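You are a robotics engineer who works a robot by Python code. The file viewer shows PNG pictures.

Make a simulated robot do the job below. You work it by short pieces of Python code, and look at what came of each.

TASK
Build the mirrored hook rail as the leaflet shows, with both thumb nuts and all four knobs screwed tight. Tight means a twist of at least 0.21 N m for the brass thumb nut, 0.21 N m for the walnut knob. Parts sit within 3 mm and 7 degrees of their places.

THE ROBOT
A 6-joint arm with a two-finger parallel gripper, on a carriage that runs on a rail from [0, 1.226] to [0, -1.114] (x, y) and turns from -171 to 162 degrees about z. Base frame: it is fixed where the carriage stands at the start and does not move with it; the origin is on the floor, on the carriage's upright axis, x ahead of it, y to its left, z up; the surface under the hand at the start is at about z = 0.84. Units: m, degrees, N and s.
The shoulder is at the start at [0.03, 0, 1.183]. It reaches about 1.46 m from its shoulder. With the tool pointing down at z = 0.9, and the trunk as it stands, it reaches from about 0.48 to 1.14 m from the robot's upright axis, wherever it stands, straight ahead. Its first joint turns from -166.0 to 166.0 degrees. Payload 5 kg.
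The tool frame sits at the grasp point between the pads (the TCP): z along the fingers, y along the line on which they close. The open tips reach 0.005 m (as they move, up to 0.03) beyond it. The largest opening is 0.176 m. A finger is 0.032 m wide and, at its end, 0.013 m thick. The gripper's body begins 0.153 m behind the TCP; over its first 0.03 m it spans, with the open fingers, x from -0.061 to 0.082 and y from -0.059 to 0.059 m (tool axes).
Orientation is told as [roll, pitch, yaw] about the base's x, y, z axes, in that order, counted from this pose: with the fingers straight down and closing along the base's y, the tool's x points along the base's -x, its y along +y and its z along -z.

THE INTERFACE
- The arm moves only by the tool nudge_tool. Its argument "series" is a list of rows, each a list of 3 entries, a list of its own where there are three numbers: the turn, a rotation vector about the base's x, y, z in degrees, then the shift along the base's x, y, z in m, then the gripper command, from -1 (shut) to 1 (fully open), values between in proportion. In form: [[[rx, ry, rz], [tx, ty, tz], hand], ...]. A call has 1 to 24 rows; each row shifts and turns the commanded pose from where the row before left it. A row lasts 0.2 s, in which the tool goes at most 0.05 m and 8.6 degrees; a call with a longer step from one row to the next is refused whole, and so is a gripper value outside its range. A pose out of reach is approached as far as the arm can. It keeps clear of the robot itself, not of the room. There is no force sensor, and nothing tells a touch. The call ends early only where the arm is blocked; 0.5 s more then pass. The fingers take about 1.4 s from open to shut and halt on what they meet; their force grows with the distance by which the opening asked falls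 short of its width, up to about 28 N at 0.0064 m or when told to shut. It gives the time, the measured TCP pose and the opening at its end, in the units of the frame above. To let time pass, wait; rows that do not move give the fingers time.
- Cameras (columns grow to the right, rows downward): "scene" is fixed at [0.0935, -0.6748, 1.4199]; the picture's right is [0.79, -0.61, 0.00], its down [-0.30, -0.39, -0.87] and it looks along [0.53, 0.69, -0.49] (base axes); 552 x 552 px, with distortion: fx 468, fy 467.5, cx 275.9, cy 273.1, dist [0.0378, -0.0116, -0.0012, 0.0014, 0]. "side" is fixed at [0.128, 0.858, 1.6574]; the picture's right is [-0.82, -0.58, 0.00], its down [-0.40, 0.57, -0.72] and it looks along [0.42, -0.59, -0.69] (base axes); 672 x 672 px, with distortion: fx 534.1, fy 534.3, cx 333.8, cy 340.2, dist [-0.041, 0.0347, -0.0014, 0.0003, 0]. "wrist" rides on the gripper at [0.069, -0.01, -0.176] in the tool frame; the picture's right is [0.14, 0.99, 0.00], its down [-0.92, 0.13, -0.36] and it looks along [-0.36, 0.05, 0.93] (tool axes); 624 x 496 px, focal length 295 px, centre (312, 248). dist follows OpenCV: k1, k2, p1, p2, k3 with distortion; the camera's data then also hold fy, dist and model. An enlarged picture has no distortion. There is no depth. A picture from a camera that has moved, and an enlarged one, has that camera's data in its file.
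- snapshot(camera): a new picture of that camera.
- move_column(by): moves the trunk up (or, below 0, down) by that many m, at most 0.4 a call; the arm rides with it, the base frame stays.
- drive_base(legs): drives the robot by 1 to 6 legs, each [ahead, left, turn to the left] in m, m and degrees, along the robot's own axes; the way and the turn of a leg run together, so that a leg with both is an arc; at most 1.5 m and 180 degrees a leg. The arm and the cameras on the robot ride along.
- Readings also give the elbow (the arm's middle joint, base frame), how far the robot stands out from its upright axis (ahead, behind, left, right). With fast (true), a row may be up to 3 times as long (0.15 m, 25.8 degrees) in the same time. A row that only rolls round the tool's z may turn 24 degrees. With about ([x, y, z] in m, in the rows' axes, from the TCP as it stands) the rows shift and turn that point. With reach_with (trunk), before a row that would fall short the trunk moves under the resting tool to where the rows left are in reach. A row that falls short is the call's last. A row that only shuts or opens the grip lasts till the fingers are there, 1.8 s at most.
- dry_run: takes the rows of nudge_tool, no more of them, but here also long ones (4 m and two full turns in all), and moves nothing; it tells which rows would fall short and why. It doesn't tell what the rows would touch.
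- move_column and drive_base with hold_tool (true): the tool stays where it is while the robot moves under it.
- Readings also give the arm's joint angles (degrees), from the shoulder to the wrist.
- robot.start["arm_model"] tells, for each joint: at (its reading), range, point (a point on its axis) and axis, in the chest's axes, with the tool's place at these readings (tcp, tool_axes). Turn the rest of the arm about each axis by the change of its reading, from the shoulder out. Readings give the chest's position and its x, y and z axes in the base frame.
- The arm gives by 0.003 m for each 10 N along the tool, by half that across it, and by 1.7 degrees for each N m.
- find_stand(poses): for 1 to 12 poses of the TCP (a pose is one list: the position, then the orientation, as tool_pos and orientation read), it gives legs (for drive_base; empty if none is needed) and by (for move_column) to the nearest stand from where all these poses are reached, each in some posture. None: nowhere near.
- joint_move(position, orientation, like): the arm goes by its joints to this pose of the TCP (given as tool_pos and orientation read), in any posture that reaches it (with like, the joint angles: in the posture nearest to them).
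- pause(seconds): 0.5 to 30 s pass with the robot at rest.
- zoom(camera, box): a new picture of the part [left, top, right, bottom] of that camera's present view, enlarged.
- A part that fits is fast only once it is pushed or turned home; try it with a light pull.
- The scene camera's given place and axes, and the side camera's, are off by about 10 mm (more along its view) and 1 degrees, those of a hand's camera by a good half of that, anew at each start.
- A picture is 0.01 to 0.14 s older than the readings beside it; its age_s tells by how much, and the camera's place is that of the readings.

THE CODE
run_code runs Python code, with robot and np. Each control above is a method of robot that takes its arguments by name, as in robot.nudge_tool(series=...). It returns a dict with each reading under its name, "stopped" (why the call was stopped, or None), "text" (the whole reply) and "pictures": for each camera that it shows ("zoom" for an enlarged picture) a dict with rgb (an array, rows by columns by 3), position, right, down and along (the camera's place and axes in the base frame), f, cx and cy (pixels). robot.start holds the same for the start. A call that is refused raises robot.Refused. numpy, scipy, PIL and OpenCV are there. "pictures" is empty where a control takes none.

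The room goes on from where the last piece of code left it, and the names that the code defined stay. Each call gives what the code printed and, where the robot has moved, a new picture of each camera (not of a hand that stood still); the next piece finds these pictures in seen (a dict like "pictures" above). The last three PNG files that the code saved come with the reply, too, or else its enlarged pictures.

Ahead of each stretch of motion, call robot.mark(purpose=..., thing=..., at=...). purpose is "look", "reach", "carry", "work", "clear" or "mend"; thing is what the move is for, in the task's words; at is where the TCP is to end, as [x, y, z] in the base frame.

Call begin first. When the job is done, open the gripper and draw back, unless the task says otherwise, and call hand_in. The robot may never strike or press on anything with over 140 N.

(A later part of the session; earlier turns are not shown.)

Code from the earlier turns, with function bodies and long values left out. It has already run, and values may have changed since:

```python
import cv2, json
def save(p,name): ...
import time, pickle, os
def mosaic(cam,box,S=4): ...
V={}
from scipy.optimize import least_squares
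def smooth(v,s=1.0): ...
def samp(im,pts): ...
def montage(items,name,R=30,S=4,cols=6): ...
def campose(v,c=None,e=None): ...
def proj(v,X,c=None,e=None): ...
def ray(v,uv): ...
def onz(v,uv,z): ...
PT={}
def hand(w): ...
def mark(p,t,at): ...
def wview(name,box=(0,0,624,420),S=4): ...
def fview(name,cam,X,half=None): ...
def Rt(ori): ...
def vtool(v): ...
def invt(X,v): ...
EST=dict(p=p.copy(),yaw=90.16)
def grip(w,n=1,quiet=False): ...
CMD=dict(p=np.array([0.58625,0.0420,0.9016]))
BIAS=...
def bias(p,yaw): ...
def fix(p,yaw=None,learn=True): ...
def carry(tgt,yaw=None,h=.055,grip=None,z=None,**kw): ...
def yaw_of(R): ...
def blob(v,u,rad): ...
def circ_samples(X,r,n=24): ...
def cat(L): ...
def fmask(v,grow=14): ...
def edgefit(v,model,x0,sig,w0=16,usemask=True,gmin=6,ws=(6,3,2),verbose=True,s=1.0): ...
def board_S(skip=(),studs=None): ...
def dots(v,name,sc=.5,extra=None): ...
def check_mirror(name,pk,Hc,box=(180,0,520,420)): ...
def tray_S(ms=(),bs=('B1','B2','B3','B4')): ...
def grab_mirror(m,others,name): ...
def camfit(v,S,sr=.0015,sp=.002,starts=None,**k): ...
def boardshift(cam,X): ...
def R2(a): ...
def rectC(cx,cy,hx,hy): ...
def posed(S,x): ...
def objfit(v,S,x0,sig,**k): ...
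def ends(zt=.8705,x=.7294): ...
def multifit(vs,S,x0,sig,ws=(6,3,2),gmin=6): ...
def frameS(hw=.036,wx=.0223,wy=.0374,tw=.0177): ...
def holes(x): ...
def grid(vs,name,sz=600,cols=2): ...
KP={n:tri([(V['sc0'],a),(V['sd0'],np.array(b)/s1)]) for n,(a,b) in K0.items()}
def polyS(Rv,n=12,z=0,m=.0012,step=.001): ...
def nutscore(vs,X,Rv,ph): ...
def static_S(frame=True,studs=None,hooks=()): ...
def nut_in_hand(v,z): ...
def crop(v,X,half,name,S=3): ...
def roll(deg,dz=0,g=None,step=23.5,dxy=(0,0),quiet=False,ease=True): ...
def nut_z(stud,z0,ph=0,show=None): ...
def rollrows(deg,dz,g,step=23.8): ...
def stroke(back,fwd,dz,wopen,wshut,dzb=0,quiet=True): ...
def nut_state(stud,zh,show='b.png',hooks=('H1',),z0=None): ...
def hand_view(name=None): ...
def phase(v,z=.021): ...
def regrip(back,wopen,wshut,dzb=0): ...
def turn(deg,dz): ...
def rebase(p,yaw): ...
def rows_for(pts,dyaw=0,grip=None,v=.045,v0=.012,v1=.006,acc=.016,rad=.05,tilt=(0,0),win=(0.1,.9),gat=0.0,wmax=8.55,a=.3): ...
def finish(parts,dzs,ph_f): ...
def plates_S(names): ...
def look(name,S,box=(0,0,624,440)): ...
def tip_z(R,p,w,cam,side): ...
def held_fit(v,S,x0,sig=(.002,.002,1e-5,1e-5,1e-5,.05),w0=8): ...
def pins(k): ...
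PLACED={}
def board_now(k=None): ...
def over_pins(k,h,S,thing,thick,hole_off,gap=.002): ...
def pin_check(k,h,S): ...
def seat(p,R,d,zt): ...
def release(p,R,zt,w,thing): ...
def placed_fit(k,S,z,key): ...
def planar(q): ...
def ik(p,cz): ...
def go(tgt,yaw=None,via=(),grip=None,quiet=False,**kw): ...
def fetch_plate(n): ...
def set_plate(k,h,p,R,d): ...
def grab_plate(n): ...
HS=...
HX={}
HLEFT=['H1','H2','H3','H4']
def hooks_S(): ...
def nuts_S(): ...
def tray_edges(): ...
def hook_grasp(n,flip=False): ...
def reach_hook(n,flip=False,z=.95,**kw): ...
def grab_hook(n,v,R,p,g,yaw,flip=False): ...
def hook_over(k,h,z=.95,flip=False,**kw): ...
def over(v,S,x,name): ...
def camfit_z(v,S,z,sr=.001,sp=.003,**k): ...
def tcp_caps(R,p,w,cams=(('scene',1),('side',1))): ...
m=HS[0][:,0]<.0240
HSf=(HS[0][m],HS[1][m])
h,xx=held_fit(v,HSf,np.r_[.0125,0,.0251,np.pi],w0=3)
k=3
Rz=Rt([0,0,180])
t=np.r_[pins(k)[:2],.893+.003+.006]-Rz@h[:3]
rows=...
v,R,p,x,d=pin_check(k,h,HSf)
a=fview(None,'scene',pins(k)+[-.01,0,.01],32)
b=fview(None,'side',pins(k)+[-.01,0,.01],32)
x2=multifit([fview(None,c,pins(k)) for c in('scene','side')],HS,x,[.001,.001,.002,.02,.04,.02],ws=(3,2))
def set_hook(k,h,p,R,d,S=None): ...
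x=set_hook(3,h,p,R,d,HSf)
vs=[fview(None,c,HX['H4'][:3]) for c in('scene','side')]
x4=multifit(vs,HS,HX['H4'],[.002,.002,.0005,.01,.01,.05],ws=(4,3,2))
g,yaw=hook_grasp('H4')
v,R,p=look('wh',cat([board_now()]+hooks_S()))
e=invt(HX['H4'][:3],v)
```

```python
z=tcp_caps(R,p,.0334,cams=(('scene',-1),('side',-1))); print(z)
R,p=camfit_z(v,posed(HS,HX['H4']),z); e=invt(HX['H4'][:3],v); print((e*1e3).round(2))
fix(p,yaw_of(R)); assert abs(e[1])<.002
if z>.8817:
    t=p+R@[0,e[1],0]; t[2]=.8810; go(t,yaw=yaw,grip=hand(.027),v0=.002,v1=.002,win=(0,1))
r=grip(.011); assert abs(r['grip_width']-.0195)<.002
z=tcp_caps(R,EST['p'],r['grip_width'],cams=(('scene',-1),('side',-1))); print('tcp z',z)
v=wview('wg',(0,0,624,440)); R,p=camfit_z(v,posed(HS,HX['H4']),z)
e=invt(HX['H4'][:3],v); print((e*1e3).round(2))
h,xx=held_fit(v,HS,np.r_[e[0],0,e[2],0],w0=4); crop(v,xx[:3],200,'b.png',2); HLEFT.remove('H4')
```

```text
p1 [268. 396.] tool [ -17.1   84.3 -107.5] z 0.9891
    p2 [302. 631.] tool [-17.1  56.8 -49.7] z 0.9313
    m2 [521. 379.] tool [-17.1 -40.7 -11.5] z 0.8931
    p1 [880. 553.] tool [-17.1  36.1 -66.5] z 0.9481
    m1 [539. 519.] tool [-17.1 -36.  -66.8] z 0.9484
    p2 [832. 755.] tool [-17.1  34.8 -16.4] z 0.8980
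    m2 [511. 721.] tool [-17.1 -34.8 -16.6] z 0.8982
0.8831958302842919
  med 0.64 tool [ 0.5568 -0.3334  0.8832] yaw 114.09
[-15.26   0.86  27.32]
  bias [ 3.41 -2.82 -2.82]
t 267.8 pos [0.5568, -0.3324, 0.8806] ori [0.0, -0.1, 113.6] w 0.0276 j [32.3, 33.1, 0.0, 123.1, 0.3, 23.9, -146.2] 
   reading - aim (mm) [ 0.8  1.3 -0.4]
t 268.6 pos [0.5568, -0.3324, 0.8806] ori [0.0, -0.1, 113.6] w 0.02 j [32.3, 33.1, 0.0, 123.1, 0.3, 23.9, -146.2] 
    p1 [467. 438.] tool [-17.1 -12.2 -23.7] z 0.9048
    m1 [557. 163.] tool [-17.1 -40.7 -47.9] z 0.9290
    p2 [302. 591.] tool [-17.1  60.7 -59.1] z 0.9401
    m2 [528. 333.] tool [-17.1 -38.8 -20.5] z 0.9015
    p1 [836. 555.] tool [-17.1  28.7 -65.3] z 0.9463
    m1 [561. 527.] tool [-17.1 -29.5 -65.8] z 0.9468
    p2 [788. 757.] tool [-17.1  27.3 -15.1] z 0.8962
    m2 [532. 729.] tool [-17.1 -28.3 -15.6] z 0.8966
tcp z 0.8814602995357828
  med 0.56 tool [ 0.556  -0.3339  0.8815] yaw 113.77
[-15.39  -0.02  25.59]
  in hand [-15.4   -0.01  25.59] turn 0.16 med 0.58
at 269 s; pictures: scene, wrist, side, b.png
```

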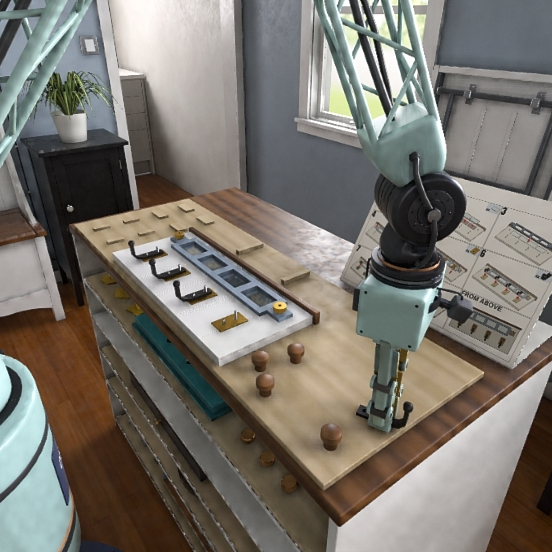

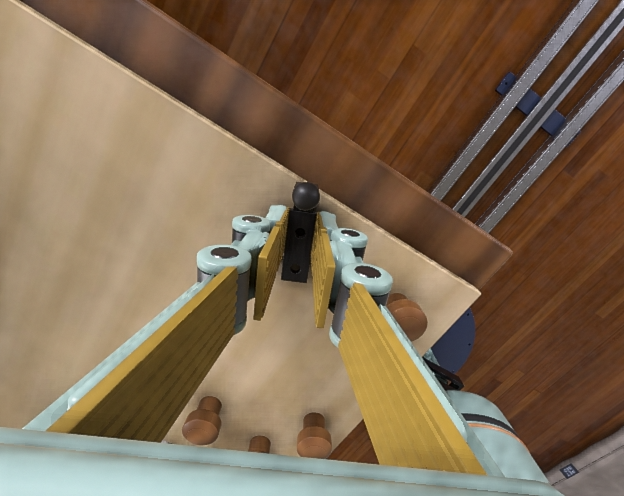

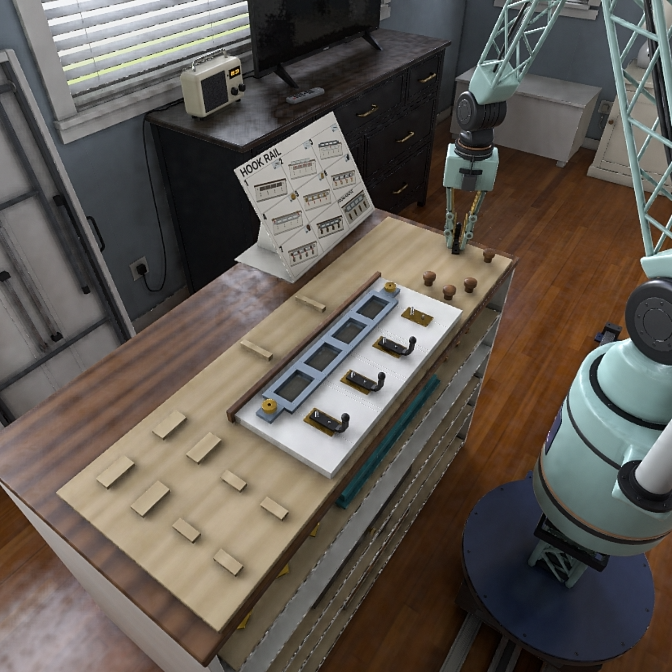

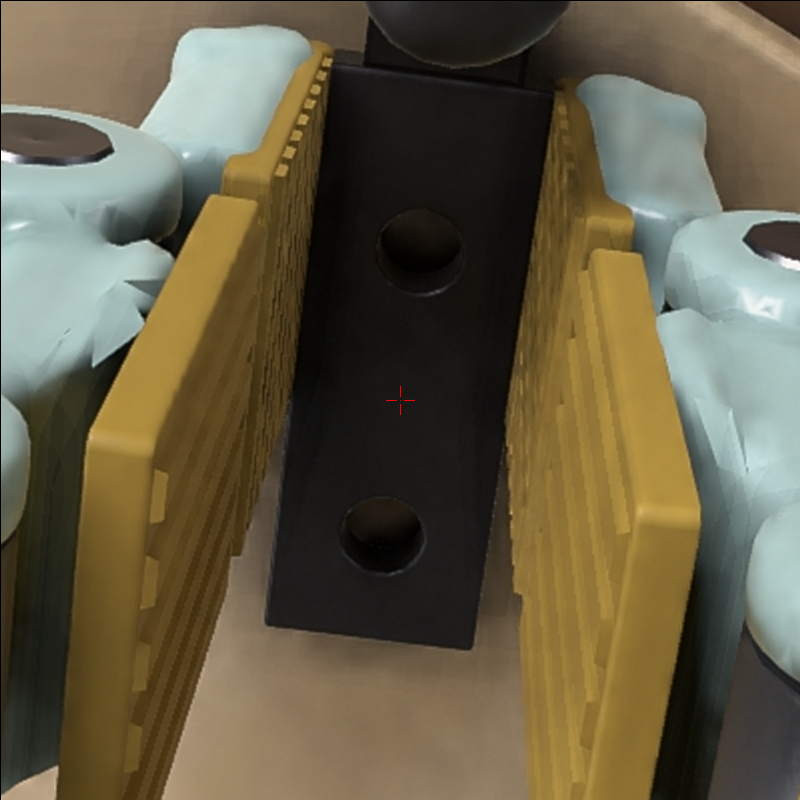

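```python
R,p=camfit_z(v,posed(HS,HX['H4']),.8805); e=invt(HX['H4'][:3],v); h,xx=held_fit(v,HS,np.r_[e[0],0,e[2],0],w0=4)
k=4; t=np.r_[pins(k)[:2],.893+.003+.006]-Rt([0,0,0])@h[:3]; print(t,bias(t,0)*1e3)
mark('carry','hook',t-[0,0,.021])
carry(t,yaw=0,z=.95,v1=.002,rad=.025,win=(.08,.9),a=.15)
v,R,p,x,d=pin_check(k,h,HS)
a=fview(None,'scene',pins(k)+[-.01,0,.01],32); b=fview(None,'side',pins(k)+[-.01,0,.01],32); grid([a,b],'b.png',600)
x2=multifit([fview(None,c,pins(k)) for c in('scene','side')],HS,x,[.001,.001,.002,.02,.04,.02],ws=(3,2)); print('  fixed cams - wrist',((x2[:3]-x[:3])*1e3).round(2))
crop(v,x[:3],200,'a.png',2)
```

```text
med 0.46 tool [ 0.5558 -0.3334  0.8805] yaw 113.77
  in hand [-14.88  -0.03  24.63] turn 0.15 med 0.41
[0.4777 0.0072 0.9266] [ 1.0307 -0.0418 -3.2777]
t 273.0 pos [0.4803, 0.0047, 0.9276] ori [0.0, 0.1, -0.2] w 0.02 j [-0.6, 20.8, 0.0, 142.6, 0.3, 16.6, 0.5] 
   reading - aim (mm) [0.2 0.3 0.5]
  inl 604 med 0.42 tool [0.48   0.0054 0.9259] [ 0.1  -0.14 -0.14] e [-0.02 -0.12 -0.1 ] minus aim [ 2.31 -1.77 -0.76]
  in hand [-14.8   -0.09  24.63] turn -0.08 med 0.59
  holes - pins [[2.24, -1.85, 8.28], [2.34, -1.79, 18.58]]
  fit [0.4948 0.0055 0.902 ] [-0.225  0.595 -0.108] med [0.27, 0.33]
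  fixed cams - wrist [-0.1   0.23  0.75]
at 273 s; pictures: scene, wrist, side, b.png, a.png
```

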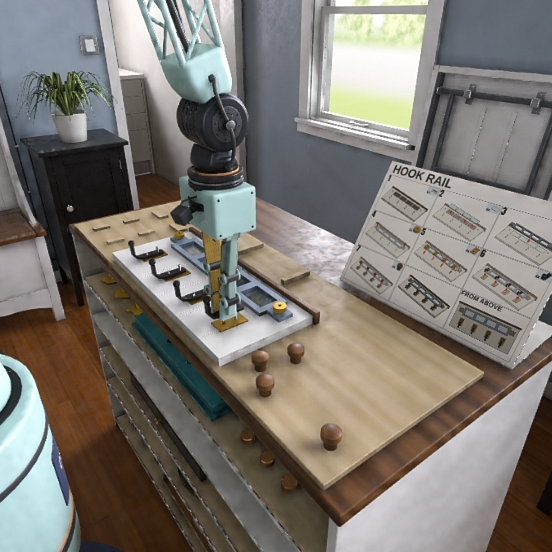

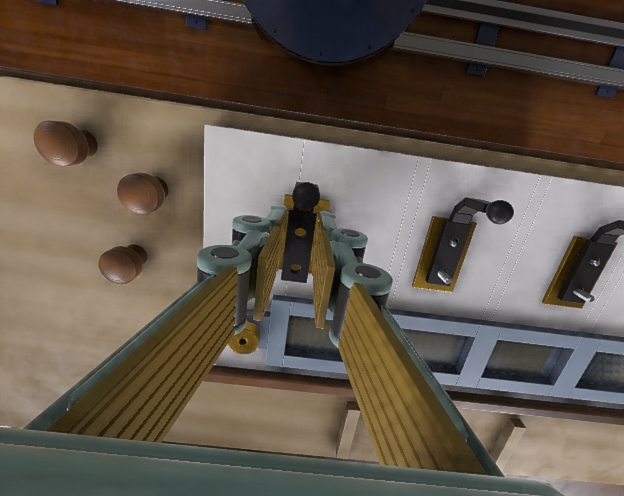

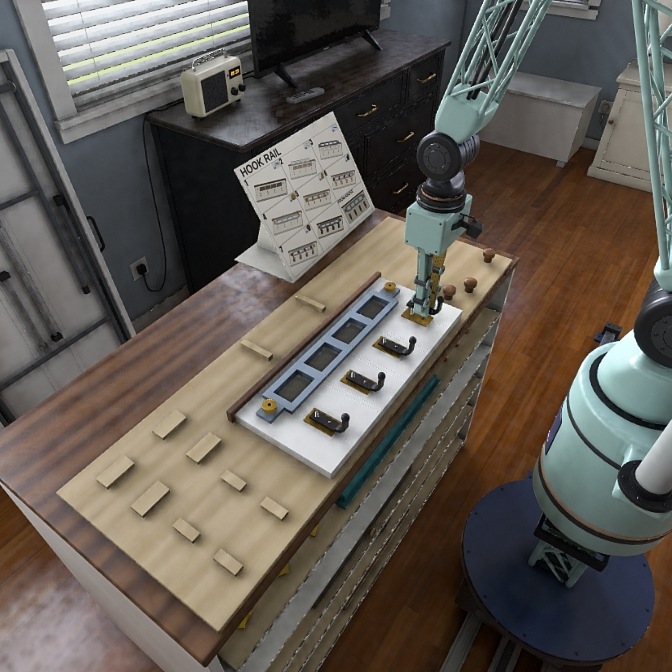

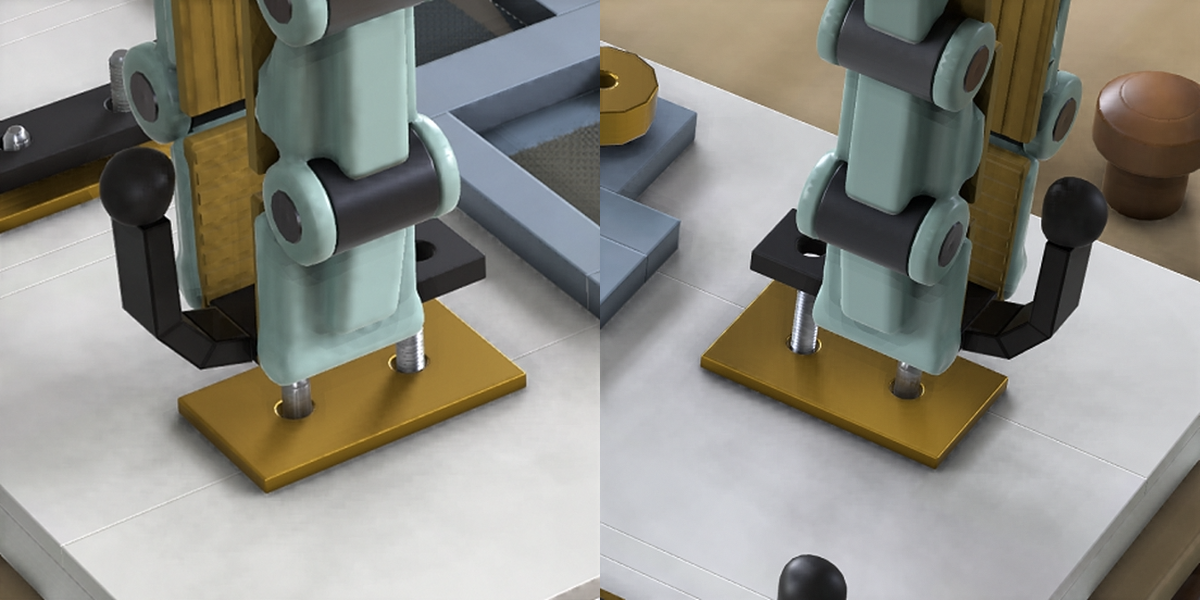

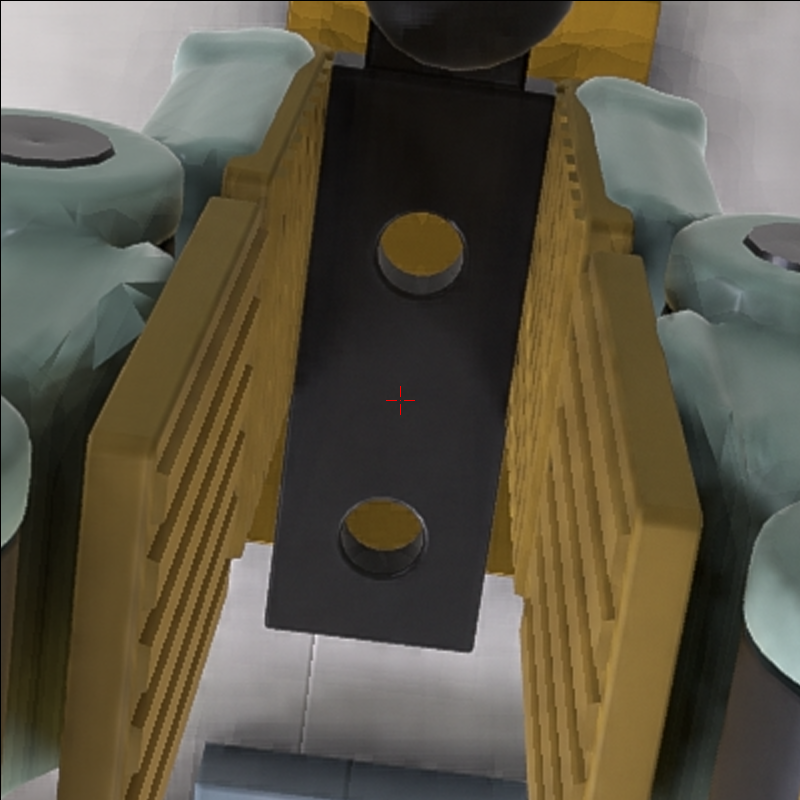

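```python
V['wk1']=v
x=set_hook(4,h,p,R,d,HS)
V['wk2']=V['wp']
print(KP)
```

```text
bias [ 3.34 -1.81 -4.03]
  inl 584 med 0.49 tool [0.478 0.007 0.925] [ 0.11 -0.11 -0.03] e [ 0.08 -0.06  0.01] minus aim [ 0.27 -0.18 -0.13]
  in hand [-14.82  -0.09  24.63] turn -0.06 med 0.57
  holes - pins [[0.23, -0.15, 7.37], [0.33, -0.15, 17.67]]
  bias [ 3.61 -1.99 -4.16]
t 275.7 pos [0.4776, 0.0072, 0.9056] ori [0.0, 0.2, -0.2] w 0.02 j [-0.8, 23.1, 0.0, 143.6, 0.4, 13.4, 0.6] 
   reading - aim (mm) [-0.1  0.   1. ]
  inl 547 med 0.45 tool [0.4776 0.0076 0.9046] [ 0.11 -0.02 -0.03] e [ 0.05 -0.16  0.09] minus aim [-0.12  0.37 -0.05]
  in hand [-14.65  -0.06  24.63] turn 0.03 med 0.50
  holes - pins [[-0.37, 0.43, -13.05], [-0.27, 0.38, -2.75]]
  bias [ 3.5  -1.61 -4.21]
  fit [0.4923 0.0076 0.8797] [-0.024  0.621  0.01 ] med [0.2, 0.31]
  off place [-0.27  0.47]
{'K1': array([ 0.5396, -0.1419,  0.8777]), 'K2': array([ 0.4753, -0.1208,  0.8785]), 'K3': array([ 0.4466, -0.1751,  0.8788]), 'K4': array([ 0.4596, -0.3186,  0.8783])}
at 277 s; pictures: scene, wrist, side, b.png
```

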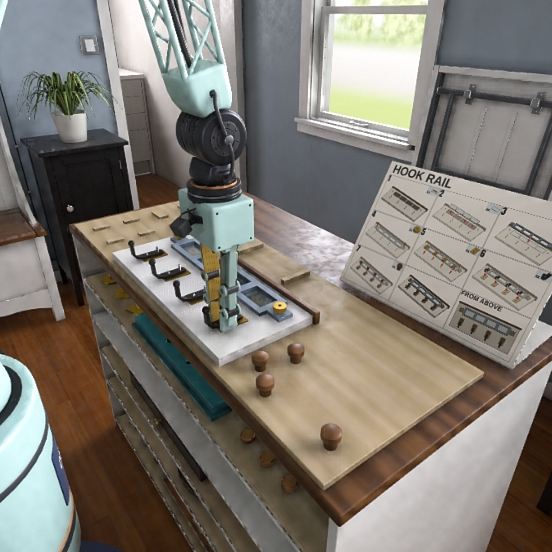

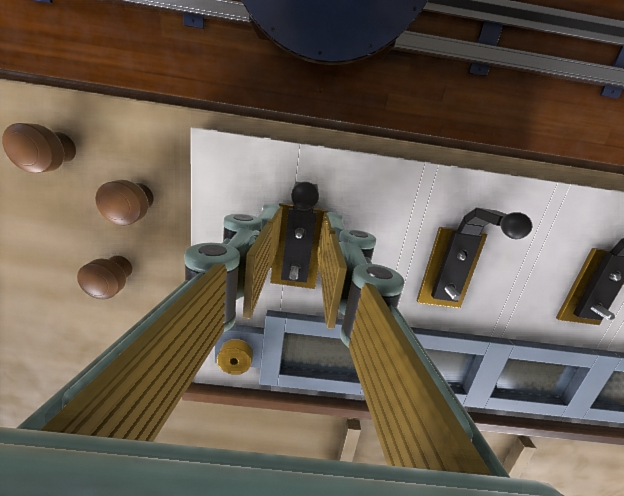

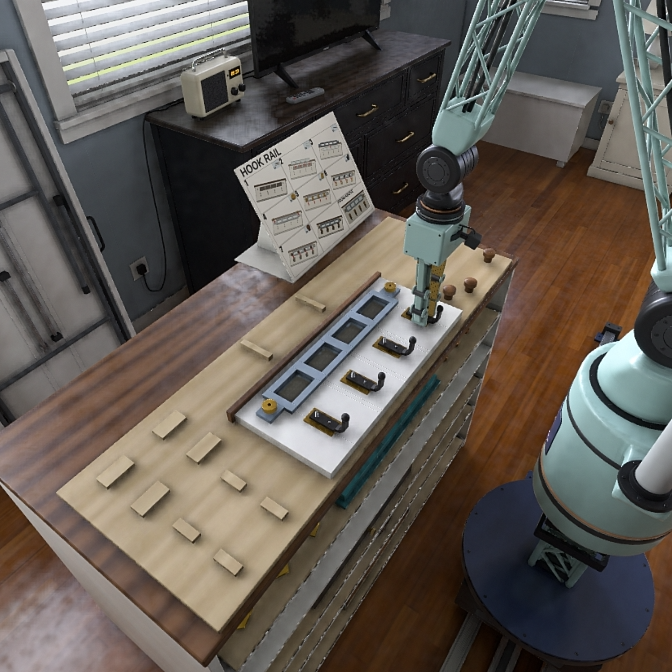

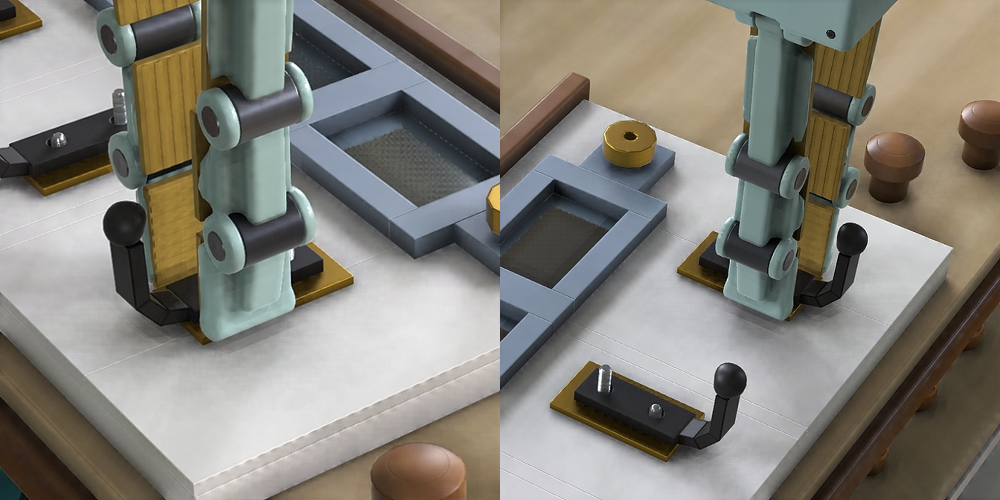

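```python
KV={}
for n,X in KP.items():
    X=np.r_[X[:2],.868]
    KV[n]=[fview(None,'scene',X,24),fview(None,'side',X,18)]
print(KV['K1'][0]['rgb'].shape,KV['K1'][1]['rgb'].shape)
grid([KV[n][0] for n in KP]+[KV[n][1] for n in KP],'a.png',420,4)
l=robot.zoom(camera='scene',box=[340,235,530,355])['pictures']['zoom']
m=mosaic('scene',[340,235,530,355],6); save(m,'b.png')
```

```text
(552, 552, 3) (672, 672, 3)
at 277 s; pictures: a.png, b.png
```

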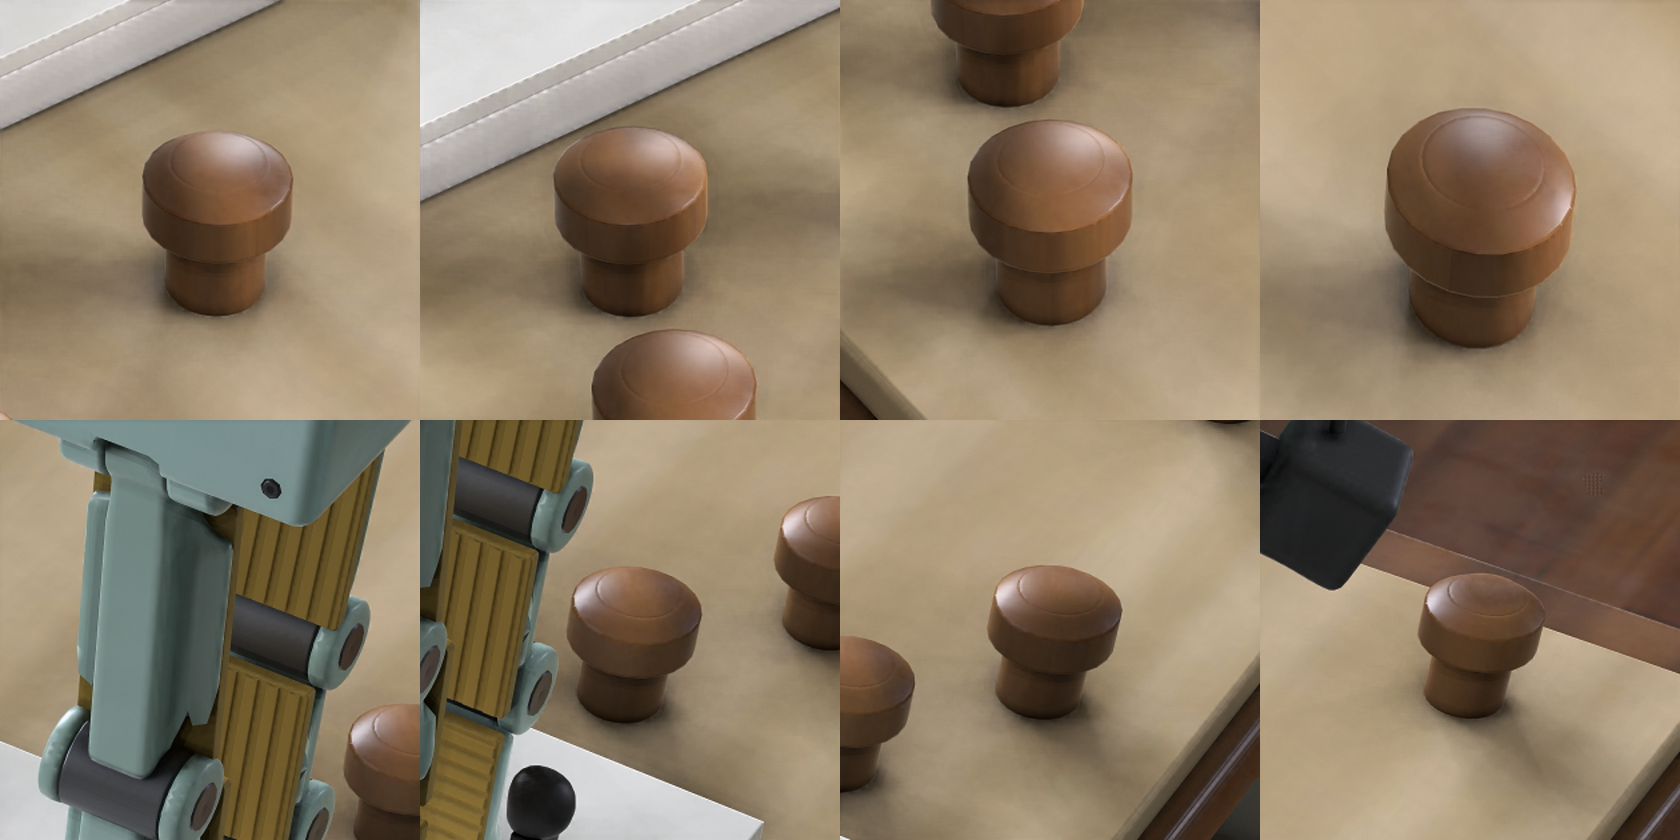

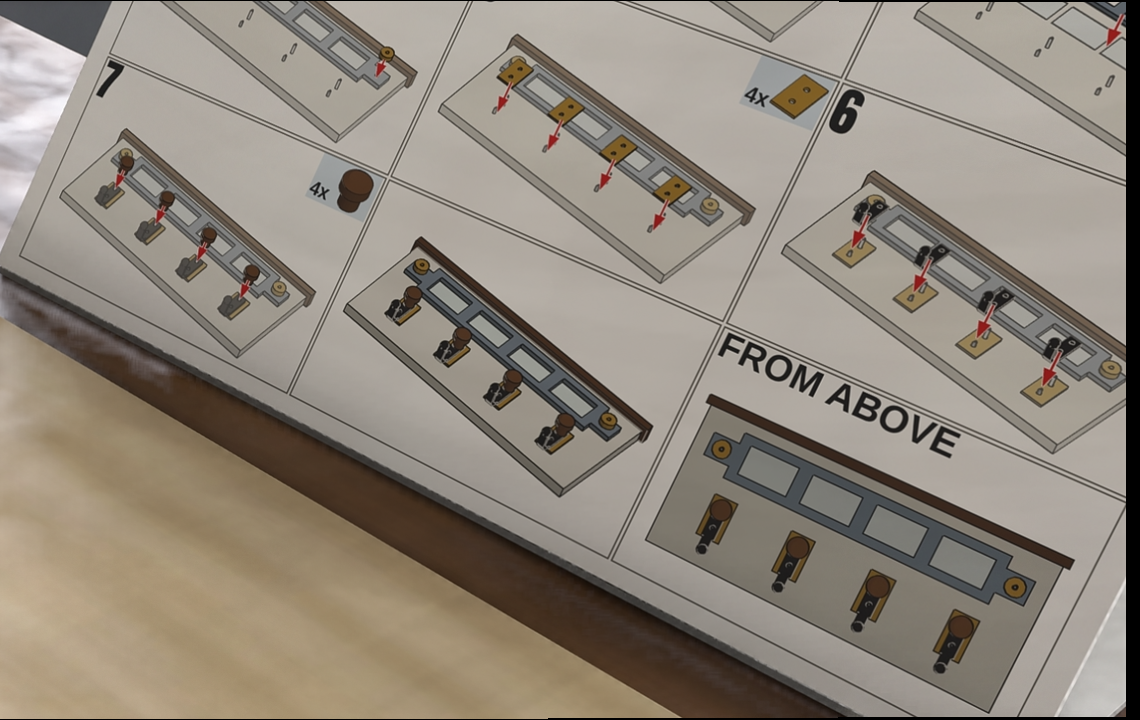

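```python
def arcS(c,r,v,half,n=28):
    o=campose(v)[1]; a0=np.arctan2(o[1]-c[1],o[0]-c[0]); th=a0+np.radians(np.linspace(-half,half,n))
    U=np.stack([np.cos(th),np.sin(th),0*th],1); return c+U*r,np.cross([0,0,1],U)
def knobS(c,D,v,parts='nbtd'):
    rn,rh,z1,z2,rd,z3=D; c=np.array(c,float); L=[]
    if 'n' in parts: L.append(arcS(c,rn,v,65,16))
    if 'b' in parts: L.append(arcS(c+[0,0,z1],rh,v,75))
    if 't' in parts: L.append(arcS(c+[0,0,z2],rh,v,105,36))
    if 'd' in parts: L.append(arcS(c+[0,0,z3],rd,v,100,24))
    return cat(L)
def genfit(items,model,x0,sig,ws=(8,5,3,2),gmin=3,s=1.0):
    """items: views; model(x,i)->(X,T)"""
    x0=np.array(x0,float); x=x0.copy(); sig=np.array(sig,float)
    for w in ws:
        D=[]
        for i,v in enumerate(items):
            X,T=model(x,i); im=smooth(v,s); P=proj(v,X); Tn=proj(v,X+T*1e-4)-P; N=np.stack([Tn[:,1],-Tn[:,0]],1); N/=np.linalg.norm(N,axis=1)[:,None]
            ok=(P[:,0]>w+3)&(P[:,1]>w+3)&(P[:,0]<im.shape[1]-w-4)&(P[:,1]<im.shape[0]-w-4)
            ss=np.arange(-w,w+.01,.2); Q=P[:,None]+ss[None,:,None]*N[:,None]; G=np.linalg.norm(samp(im,Q+.5*N[:,None])-samp(im,Q-.5*N[:,None]),axis=-1)
            k=(G*np.exp(-ss**2/(2*(w*1.2)**2))).argmax(1); ok&=(G.max(1)>gmin)&(k>0)&(k<len(ss)-1); D.append((v,ok,(P+ss[k][:,None]*N)[ok],N[ok]))
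        def f(x): return np.concatenate([((proj(v,model(x,i)[0][ok])-Tg)*N).sum(1) for i,(v,ok,Tg,N) in enumerate(D)]+[(x-x0)/sig*2])
        r=least_squares(f,x,x_scale=sig,loss='cauchy',f_scale=1.); x=r.x
    i=0
    for v,ok,Tg,N in D: v['_K']=(Tg,r.fun[i:i+len(Tg)]); i+=len(Tg)
    print('  med',[(round(float(np.median(np.abs(v['_K'][1]))),2),len(v['_K'][1])) if len(v['_K'][1]) else None for v in items]); return x
def overS(v,S):
    im=v['rgb'].copy()
    for q in proj(v,S[0]):
        if 1<=q[0]<im.shape[1]-2 and 1<=q[1]<im.shape[0]-2: cv2.circle(im,(int(round(q[0])),int(round(q[1]))),1,(0,255,0),-1)
    w={k:a for k,a in v.items() if k[0]!='_' or k=='_R'}; w['rgb']=im; return w
# start values from picked points
s=552/420; s2=672/420
KC={}
for n,(u,vv) in dict(K1=(216,315),K2=(212,316),K3=(211,325),K4=(211,348)).items():
    v=KV[n][0]; q=onz(v,np.array([u,vv])*s,.85); dd=q-campose(v)[1]; dd[2]=0; KC[n]=q+dd/np.linalg.norm(dd)*.011; print(n,KC[n],KP[n])
v=KV['K4'][0]; c=KC['K4']; dd=c-campose(v)[1]; dd[2]=0; dd/=np.linalg.norm(dd)
for r_,uv in((.016,(217,297)),(.016,(220,254)),(.0105,(222,210))):
    o,dr=ray(v,np.array(uv)*s); t_=((c-r_*dd-o)@dd)/(dr@dd); print(r_,o+t_*dr)
```

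```text
K1 [ 0.5403 -0.1411  0.85  ] [ 0.5396 -0.1419  0.8777]
K2 [ 0.4756 -0.1198  0.85  ] [ 0.4753 -0.1208  0.8785]
K3 [ 0.4464 -0.1748  0.85  ] [ 0.4466 -0.1751  0.8788]
K4 [ 0.4599 -0.32    0.85  ] [ 0.4596 -0.3186  0.8783]
0.016 [ 0.4484 -0.3311  0.8679]
0.016 [ 0.4484 -0.331   0.8779]
0.0105 [ 0.4522 -0.3271  0.8818]
at 277 s; pictures: none, as the robot has not moved
```

```python
items=[('K1',KV['K1'][0]),('K2',KV['K2'][0]),('K3',KV['K3'][0]),('K4',KV['K4'][0]),('K2',KV['K2'][1]),('K3',KV['K3'][1]),('K4',KV['K4'][1])]
for wn in('wk1','wk2'):
    for n in('K1','K2','K3'): items.append((n,dict(V[wn])))
ns=list(KC)
def model(x,i):
    n,v=items[i]; j=ns.index(n); return knobS(np.r_[x[6+2*j:8+2*j],.85],x[:6],v,'nbtd' if v['cam']!='wrist' else 'td')
x0=np.r_[.011,.016,.018,.028,.0105,.032,np.concatenate([KC[n][:2] for n in ns])]
x=genfit([v for n,v in items],model,x0,[.002]*14,gmin=1.5)
print((x[:6]*1e3).round(2),x[6:].reshape(4,2))
KD=x[:6].copy(); KC={n:np.r_[x[6+2*j:8+2*j],.85] for j,n in enumerate(ns)}
ov=[overS(v,model(x,i)) for i,(n,v) in enumerate(items)]
grid(ov[:7],'a.png',420,4)
montage([(ov[i],proj(items[i][1],KC[items[i][0]]+[0,0,.025]),items[i][0]) for i in range(7,13)],'b.png',R=150,S=1,cols=3)
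```

```text
med [(0.42, 94), (0.43, 95), (0.46, 101), (0.57, 95), (0.41, 96), (0.32, 94), (0.43, 100), (0.62, 56), (0.61, 56), (0.88, 56), (0.93, 56), (0.69, 47), (0.62, 51)]
[10.39 15.36 17.93 28.16  9.93 31.93] [[ 0.5394 -0.1414]
 [ 0.4752 -0.1204]
 [ 0.4461 -0.1754]
 [ 0.4589 -0.3199]]
at 277 s; pictures: a.png, b.png
```

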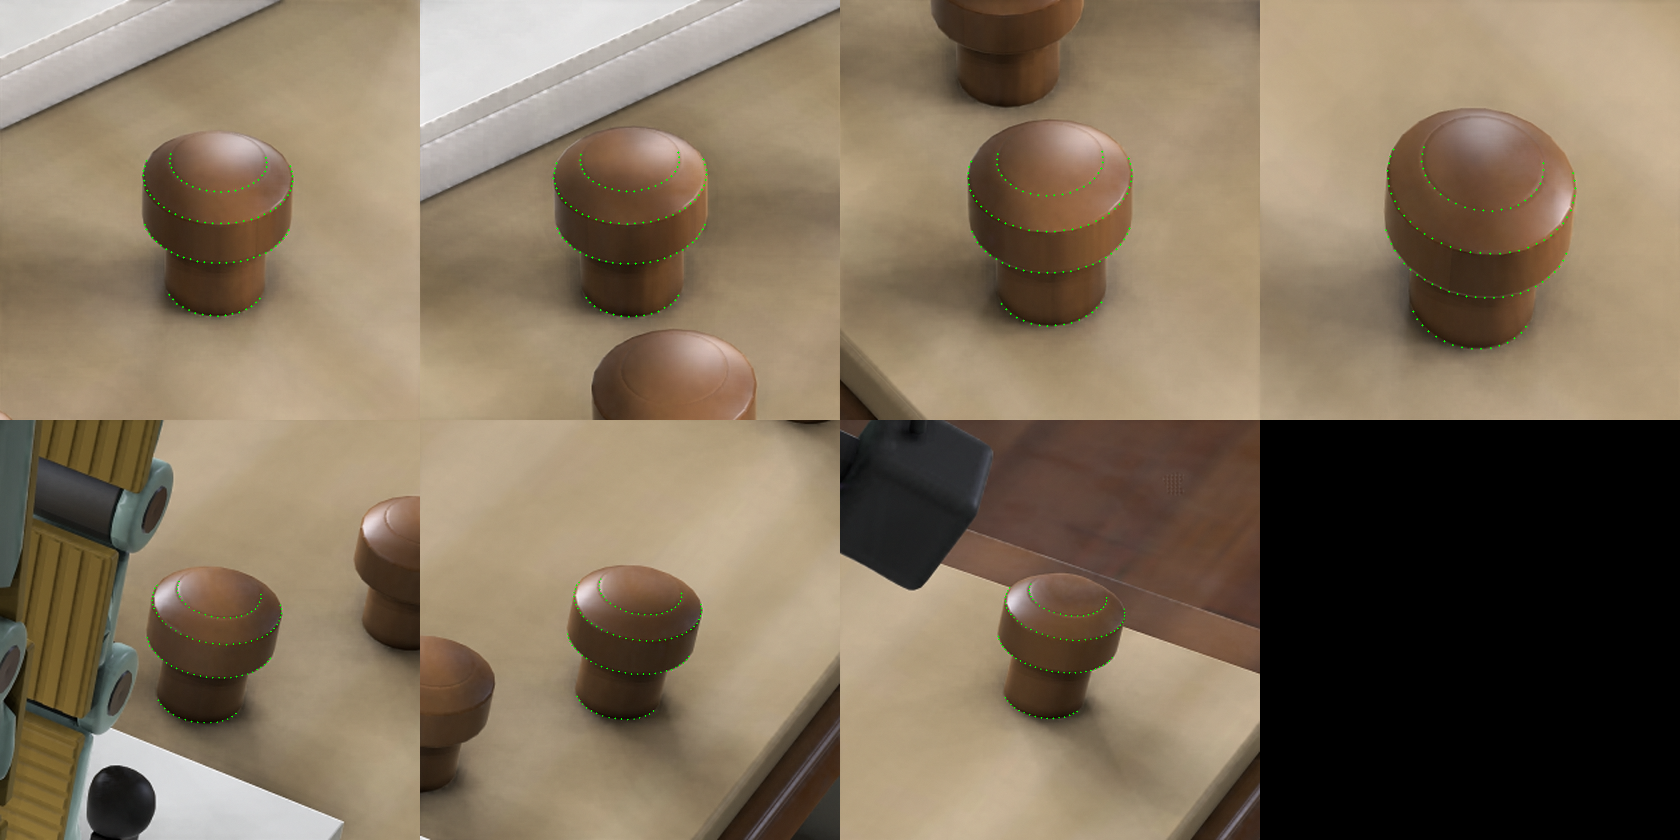

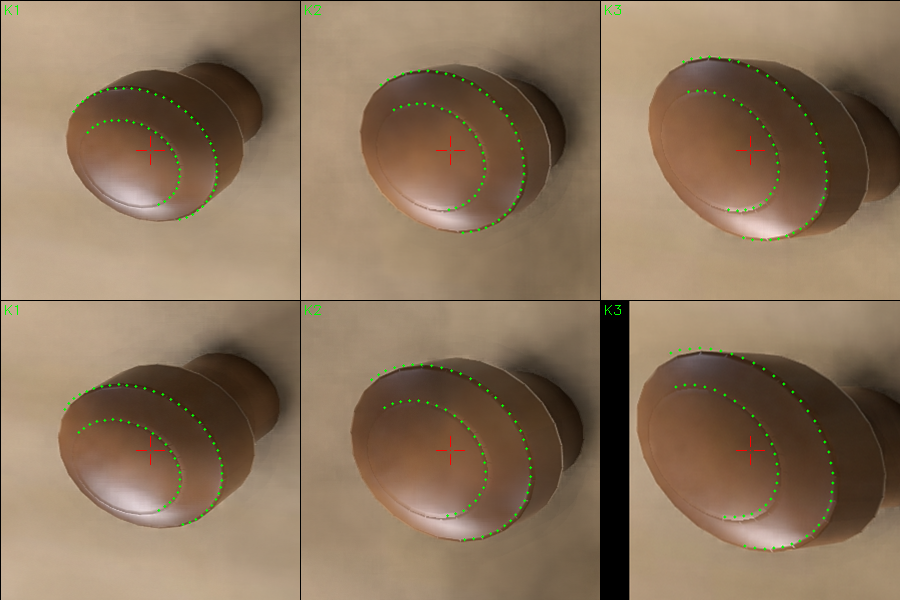

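```python
print(PT['Bmm'],PT['Bmp'])
BL={'p':np.array([.4776,.0076,.9046]),'b':np.array([.0035,-.0017,-.00415])}
def bias(p,yaw):
    dy=p[1]-BL['p'][1]; return BL['b']+np.array([.001*dy,.0045*dy,-.001*dy])
def fix(p,yaw=None,learn=True):
    EST['p']=np.array(p,float).copy()
    if yaw is not None: EST['yaw']=yaw+360*round((EST['yaw']-yaw)/360)
    if learn: BL['p']=EST['p'].copy(); BL['b']=EST['p']-CMD['p']; BIAS.append((BL['p'],EST['yaw'],BL['b'])); print('  bias',(BL['b']*1e3).round(2))
KLEFT=['K1','K2','K3','K4']
def knobW(c,v):
    """rings of a knob that the wrist camera sees from above"""
    rn,rh,z1,z2,rd,z3=KD; c=np.array(c,float)
    far=arcS(c+[0,0,z2],-rh,v,55,20)
    return cat([arcS(c+[0,0,z1],rh,v,50,20),arcS(c+[0,0,z2],rh,v,55,14),far,circ_samples(c+[0,0,z3],rd,24)])
def knob_wrist(v,c0,ws=(10,6,3,2)):
    x=genfit([v],lambda x,i:knobW(np.r_[x,c0[2]],v),c0[:2],[.003,.003],ws=ws,gmin=1.2); return np.r_[x,c0[2]]
def knob_still(n):
    X=KC[n]+[0,0,.018]; vs=[fview(None,'scene',X,24)]
    x=genfit(vs,lambda x,i:knobS(np.r_[x,.85],KD,vs[i]),KC[n][:2],[.002,.002],gmin=1.5); print('  ',n,'moved',((x-KC[n][:2])*1e3).round(2)); return x
def reach_knob(n,yaw,z=.965,**kw):
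    g=KC[n]+[0,0,.044]; mark('reach','walnut knob',g)
    carry(g+[0,0,.001],yaw=yaw,z=z,grip=hand(.045),gat=.3,v1=.003,rad=.035,**kw)
    v=wview('wk',(0,0,624,440)); S=cat([board_now()]+[knobS(KC[m],KD,v,'bt') for m in KLEFT if m!=n])
    R,p=camfit(v,S,usemask=False,sr=.001); dots(v,'a.png')
    c=knob_wrist(v,KC[n]); print('  knob by wrist - stored',((c-KC[n])*1e3).round(2),'in tool',(invt(c,v)*1e3).round(2))
    crop(overS(v,knobW(c,v)),c+[0,0,.025],170,'b.png',2)
    return v,R,p,c
v,R,p,c=reach_knob('K2',100,win=(.2,.85),a=.2)
```

```text
[ 0.4183 -0.0731  0.87  ] [0.4188 0.4486 0.8699]
t 281.6 pos [0.4764, -0.1201, 0.8959] ori [0.0, -0.1, 99.8] w 0.0454 j [15.2, 24.8, 0.0, 142.3, 0.8, 13.0, -115.9] 
   reading - aim (mm) [ 1.1 -0.4  1.1]
  inl 302 med 0.52 tool [ 0.4753 -0.1203  0.8956] [ 0.02  0.14 99.91] e [-0.4   0.01  0.03] minus aim [0.05 0.13 0.62]
  med [(0.58, 72)]
  knob by wrist - stored [0.03 0.13 0.  ] in tool [-0.11 -0.   45.62]
at 282 s; pictures: scene, wrist, side, a.png, b.png
```

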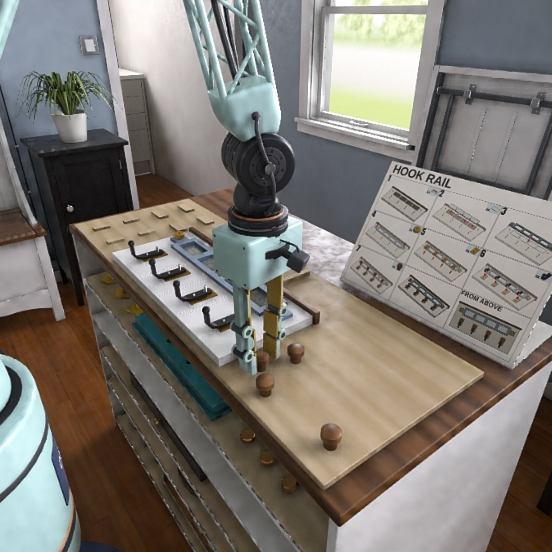

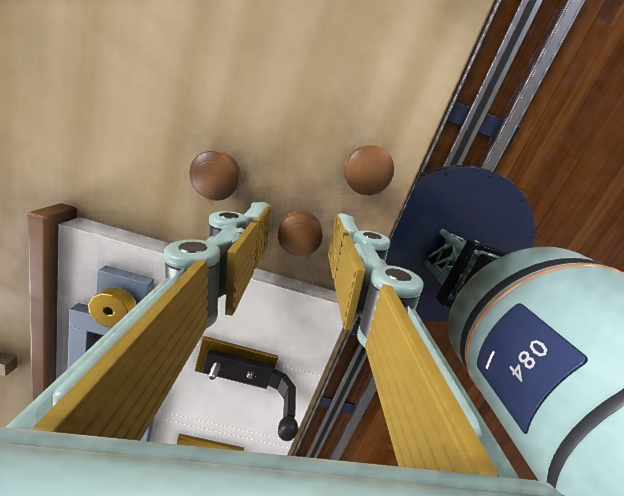

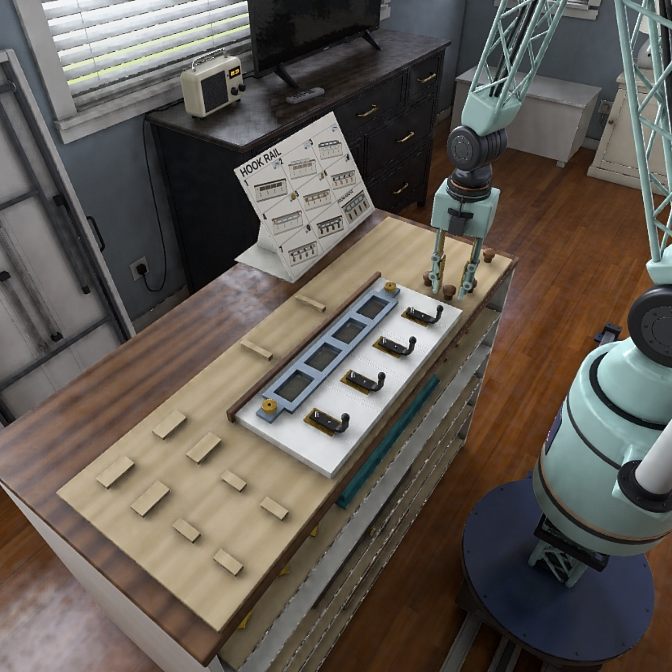

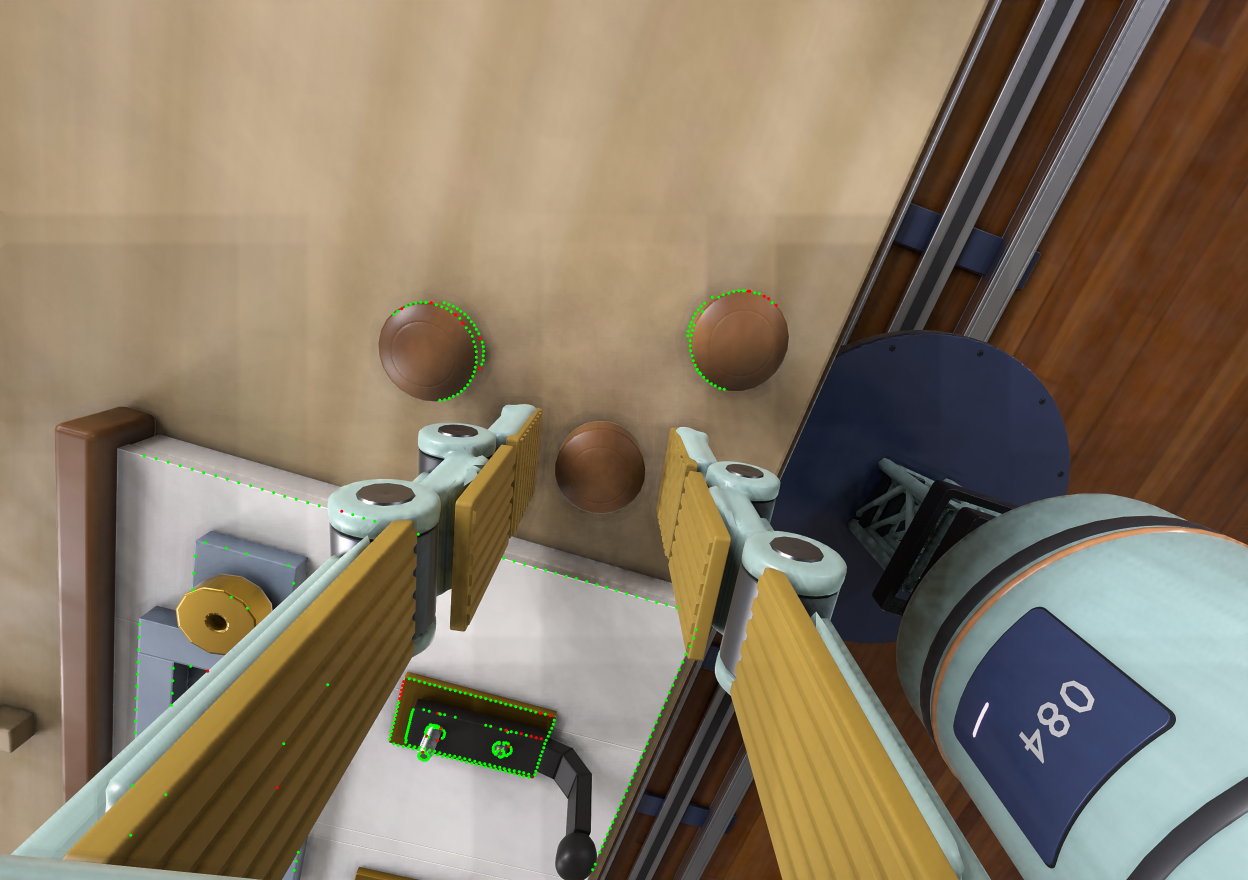

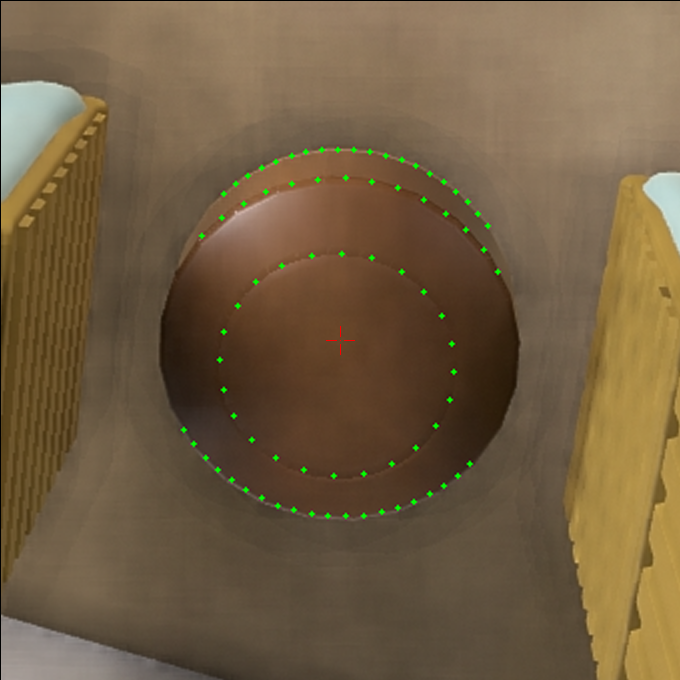

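```python
def knob_view():
    p=robot.zoom(camera='wrist',box=[248,192,352,275])['pictures']['zoom']; v=dict(p); v['cam']='wrist'; return v
def knob_in_hand(v,hz,x0=0):
    R,p=vtool(v); c=knob_wrist(v,p+R@[x0,0,hz],ws=(10,6,3,2)); return invt(c,v),c
def knob_phase(v,hk,N=16):
    """turn of the many-sided head against the hand, from the ripple of its outline"""
    R,p=vtool(v); c=p+R@hk; y=np.radians(yaw_of(R)); im=smooth(v,1.0); o=campose(v)[1]; a0=np.arctan2(o[1]-c[1],o[0]-c[0]); Zs=0; out=[]
    for z,da,half in((KD[2],0,50),(KD[3],np.pi,56),(KD[3],0,56)):
        th=a0+da+np.radians(np.arange(-half,half,.5)); U=np.stack([np.cos(th),np.sin(th),0*th],1); rs=KD[1]+np.arange(-.0007,.0007,.00002)
        Q=c+[0,0,z]+U[:,None]*rs[None,:,None]
        G=np.linalg.norm(samp(im,proj(v,Q+U[:,None]*8e-5))-samp(im,proj(v,Q-U[:,None]*8e-5)),axis=-1)
        best=[]
        for ph in np.radians(np.arange(0,360/N,.25)):
            d=(th-y-ph+np.pi/N)%(2*np.pi/N)-np.pi/N; rr=np.cos(np.pi/N)/np.cos(d)*(KD[1]+.0002)
            best.append(max(np.sqrt(G[np.arange(len(th)),np.clip(np.round((rr+dr-rs[0])/.00002).astype(int),0,len(rs)-1)]).mean() for dr in np.arange(-.0003,.00031,.00004)))
        out.append(np.array(best))
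    s=np.sum(out,0); f=lambda s:round(float((np.arange(0,360/N,.25)[s.argmax()]+180/N)%(360/N)-180/N),2)
    return f(s),[f(a) for a in out]
fix(p,yaw_of(R))
kv0=knob_view(); hk0,_=knob_in_hand(kv0,p[2]-.85); print(hk0*1e3,knob_phase(kv0,hk0))
r=grip(.021)
kv=knob_view(); hk,c=knob_in_hand(kv,p[2]-.85); print(hk*1e3,knob_phase(kv,hk))
grid([kv0,kv],'b.png',620)
```

```text
bias [ 3.42 -2.14 -3.4 ]
  med [(0.57, 68)]
[ 0.0047  0.0834 45.6206] (7.5, [6.25, 8.0, 5.0])
t 282.3 pos [0.4763, -0.1201, 0.8959] ori [0.0, -0.1, 99.8] w 0.0307 j [15.2, 24.8, 0.0, 142.3, 0.8, 13.0, -115.9] 
  med [(0.55, 65)]
[-0.0565 -0.0768 45.621 ] (8.5, [6.25, 8.5, -7.0])
at 282 s; pictures: scene, wrist, side, b.png
```

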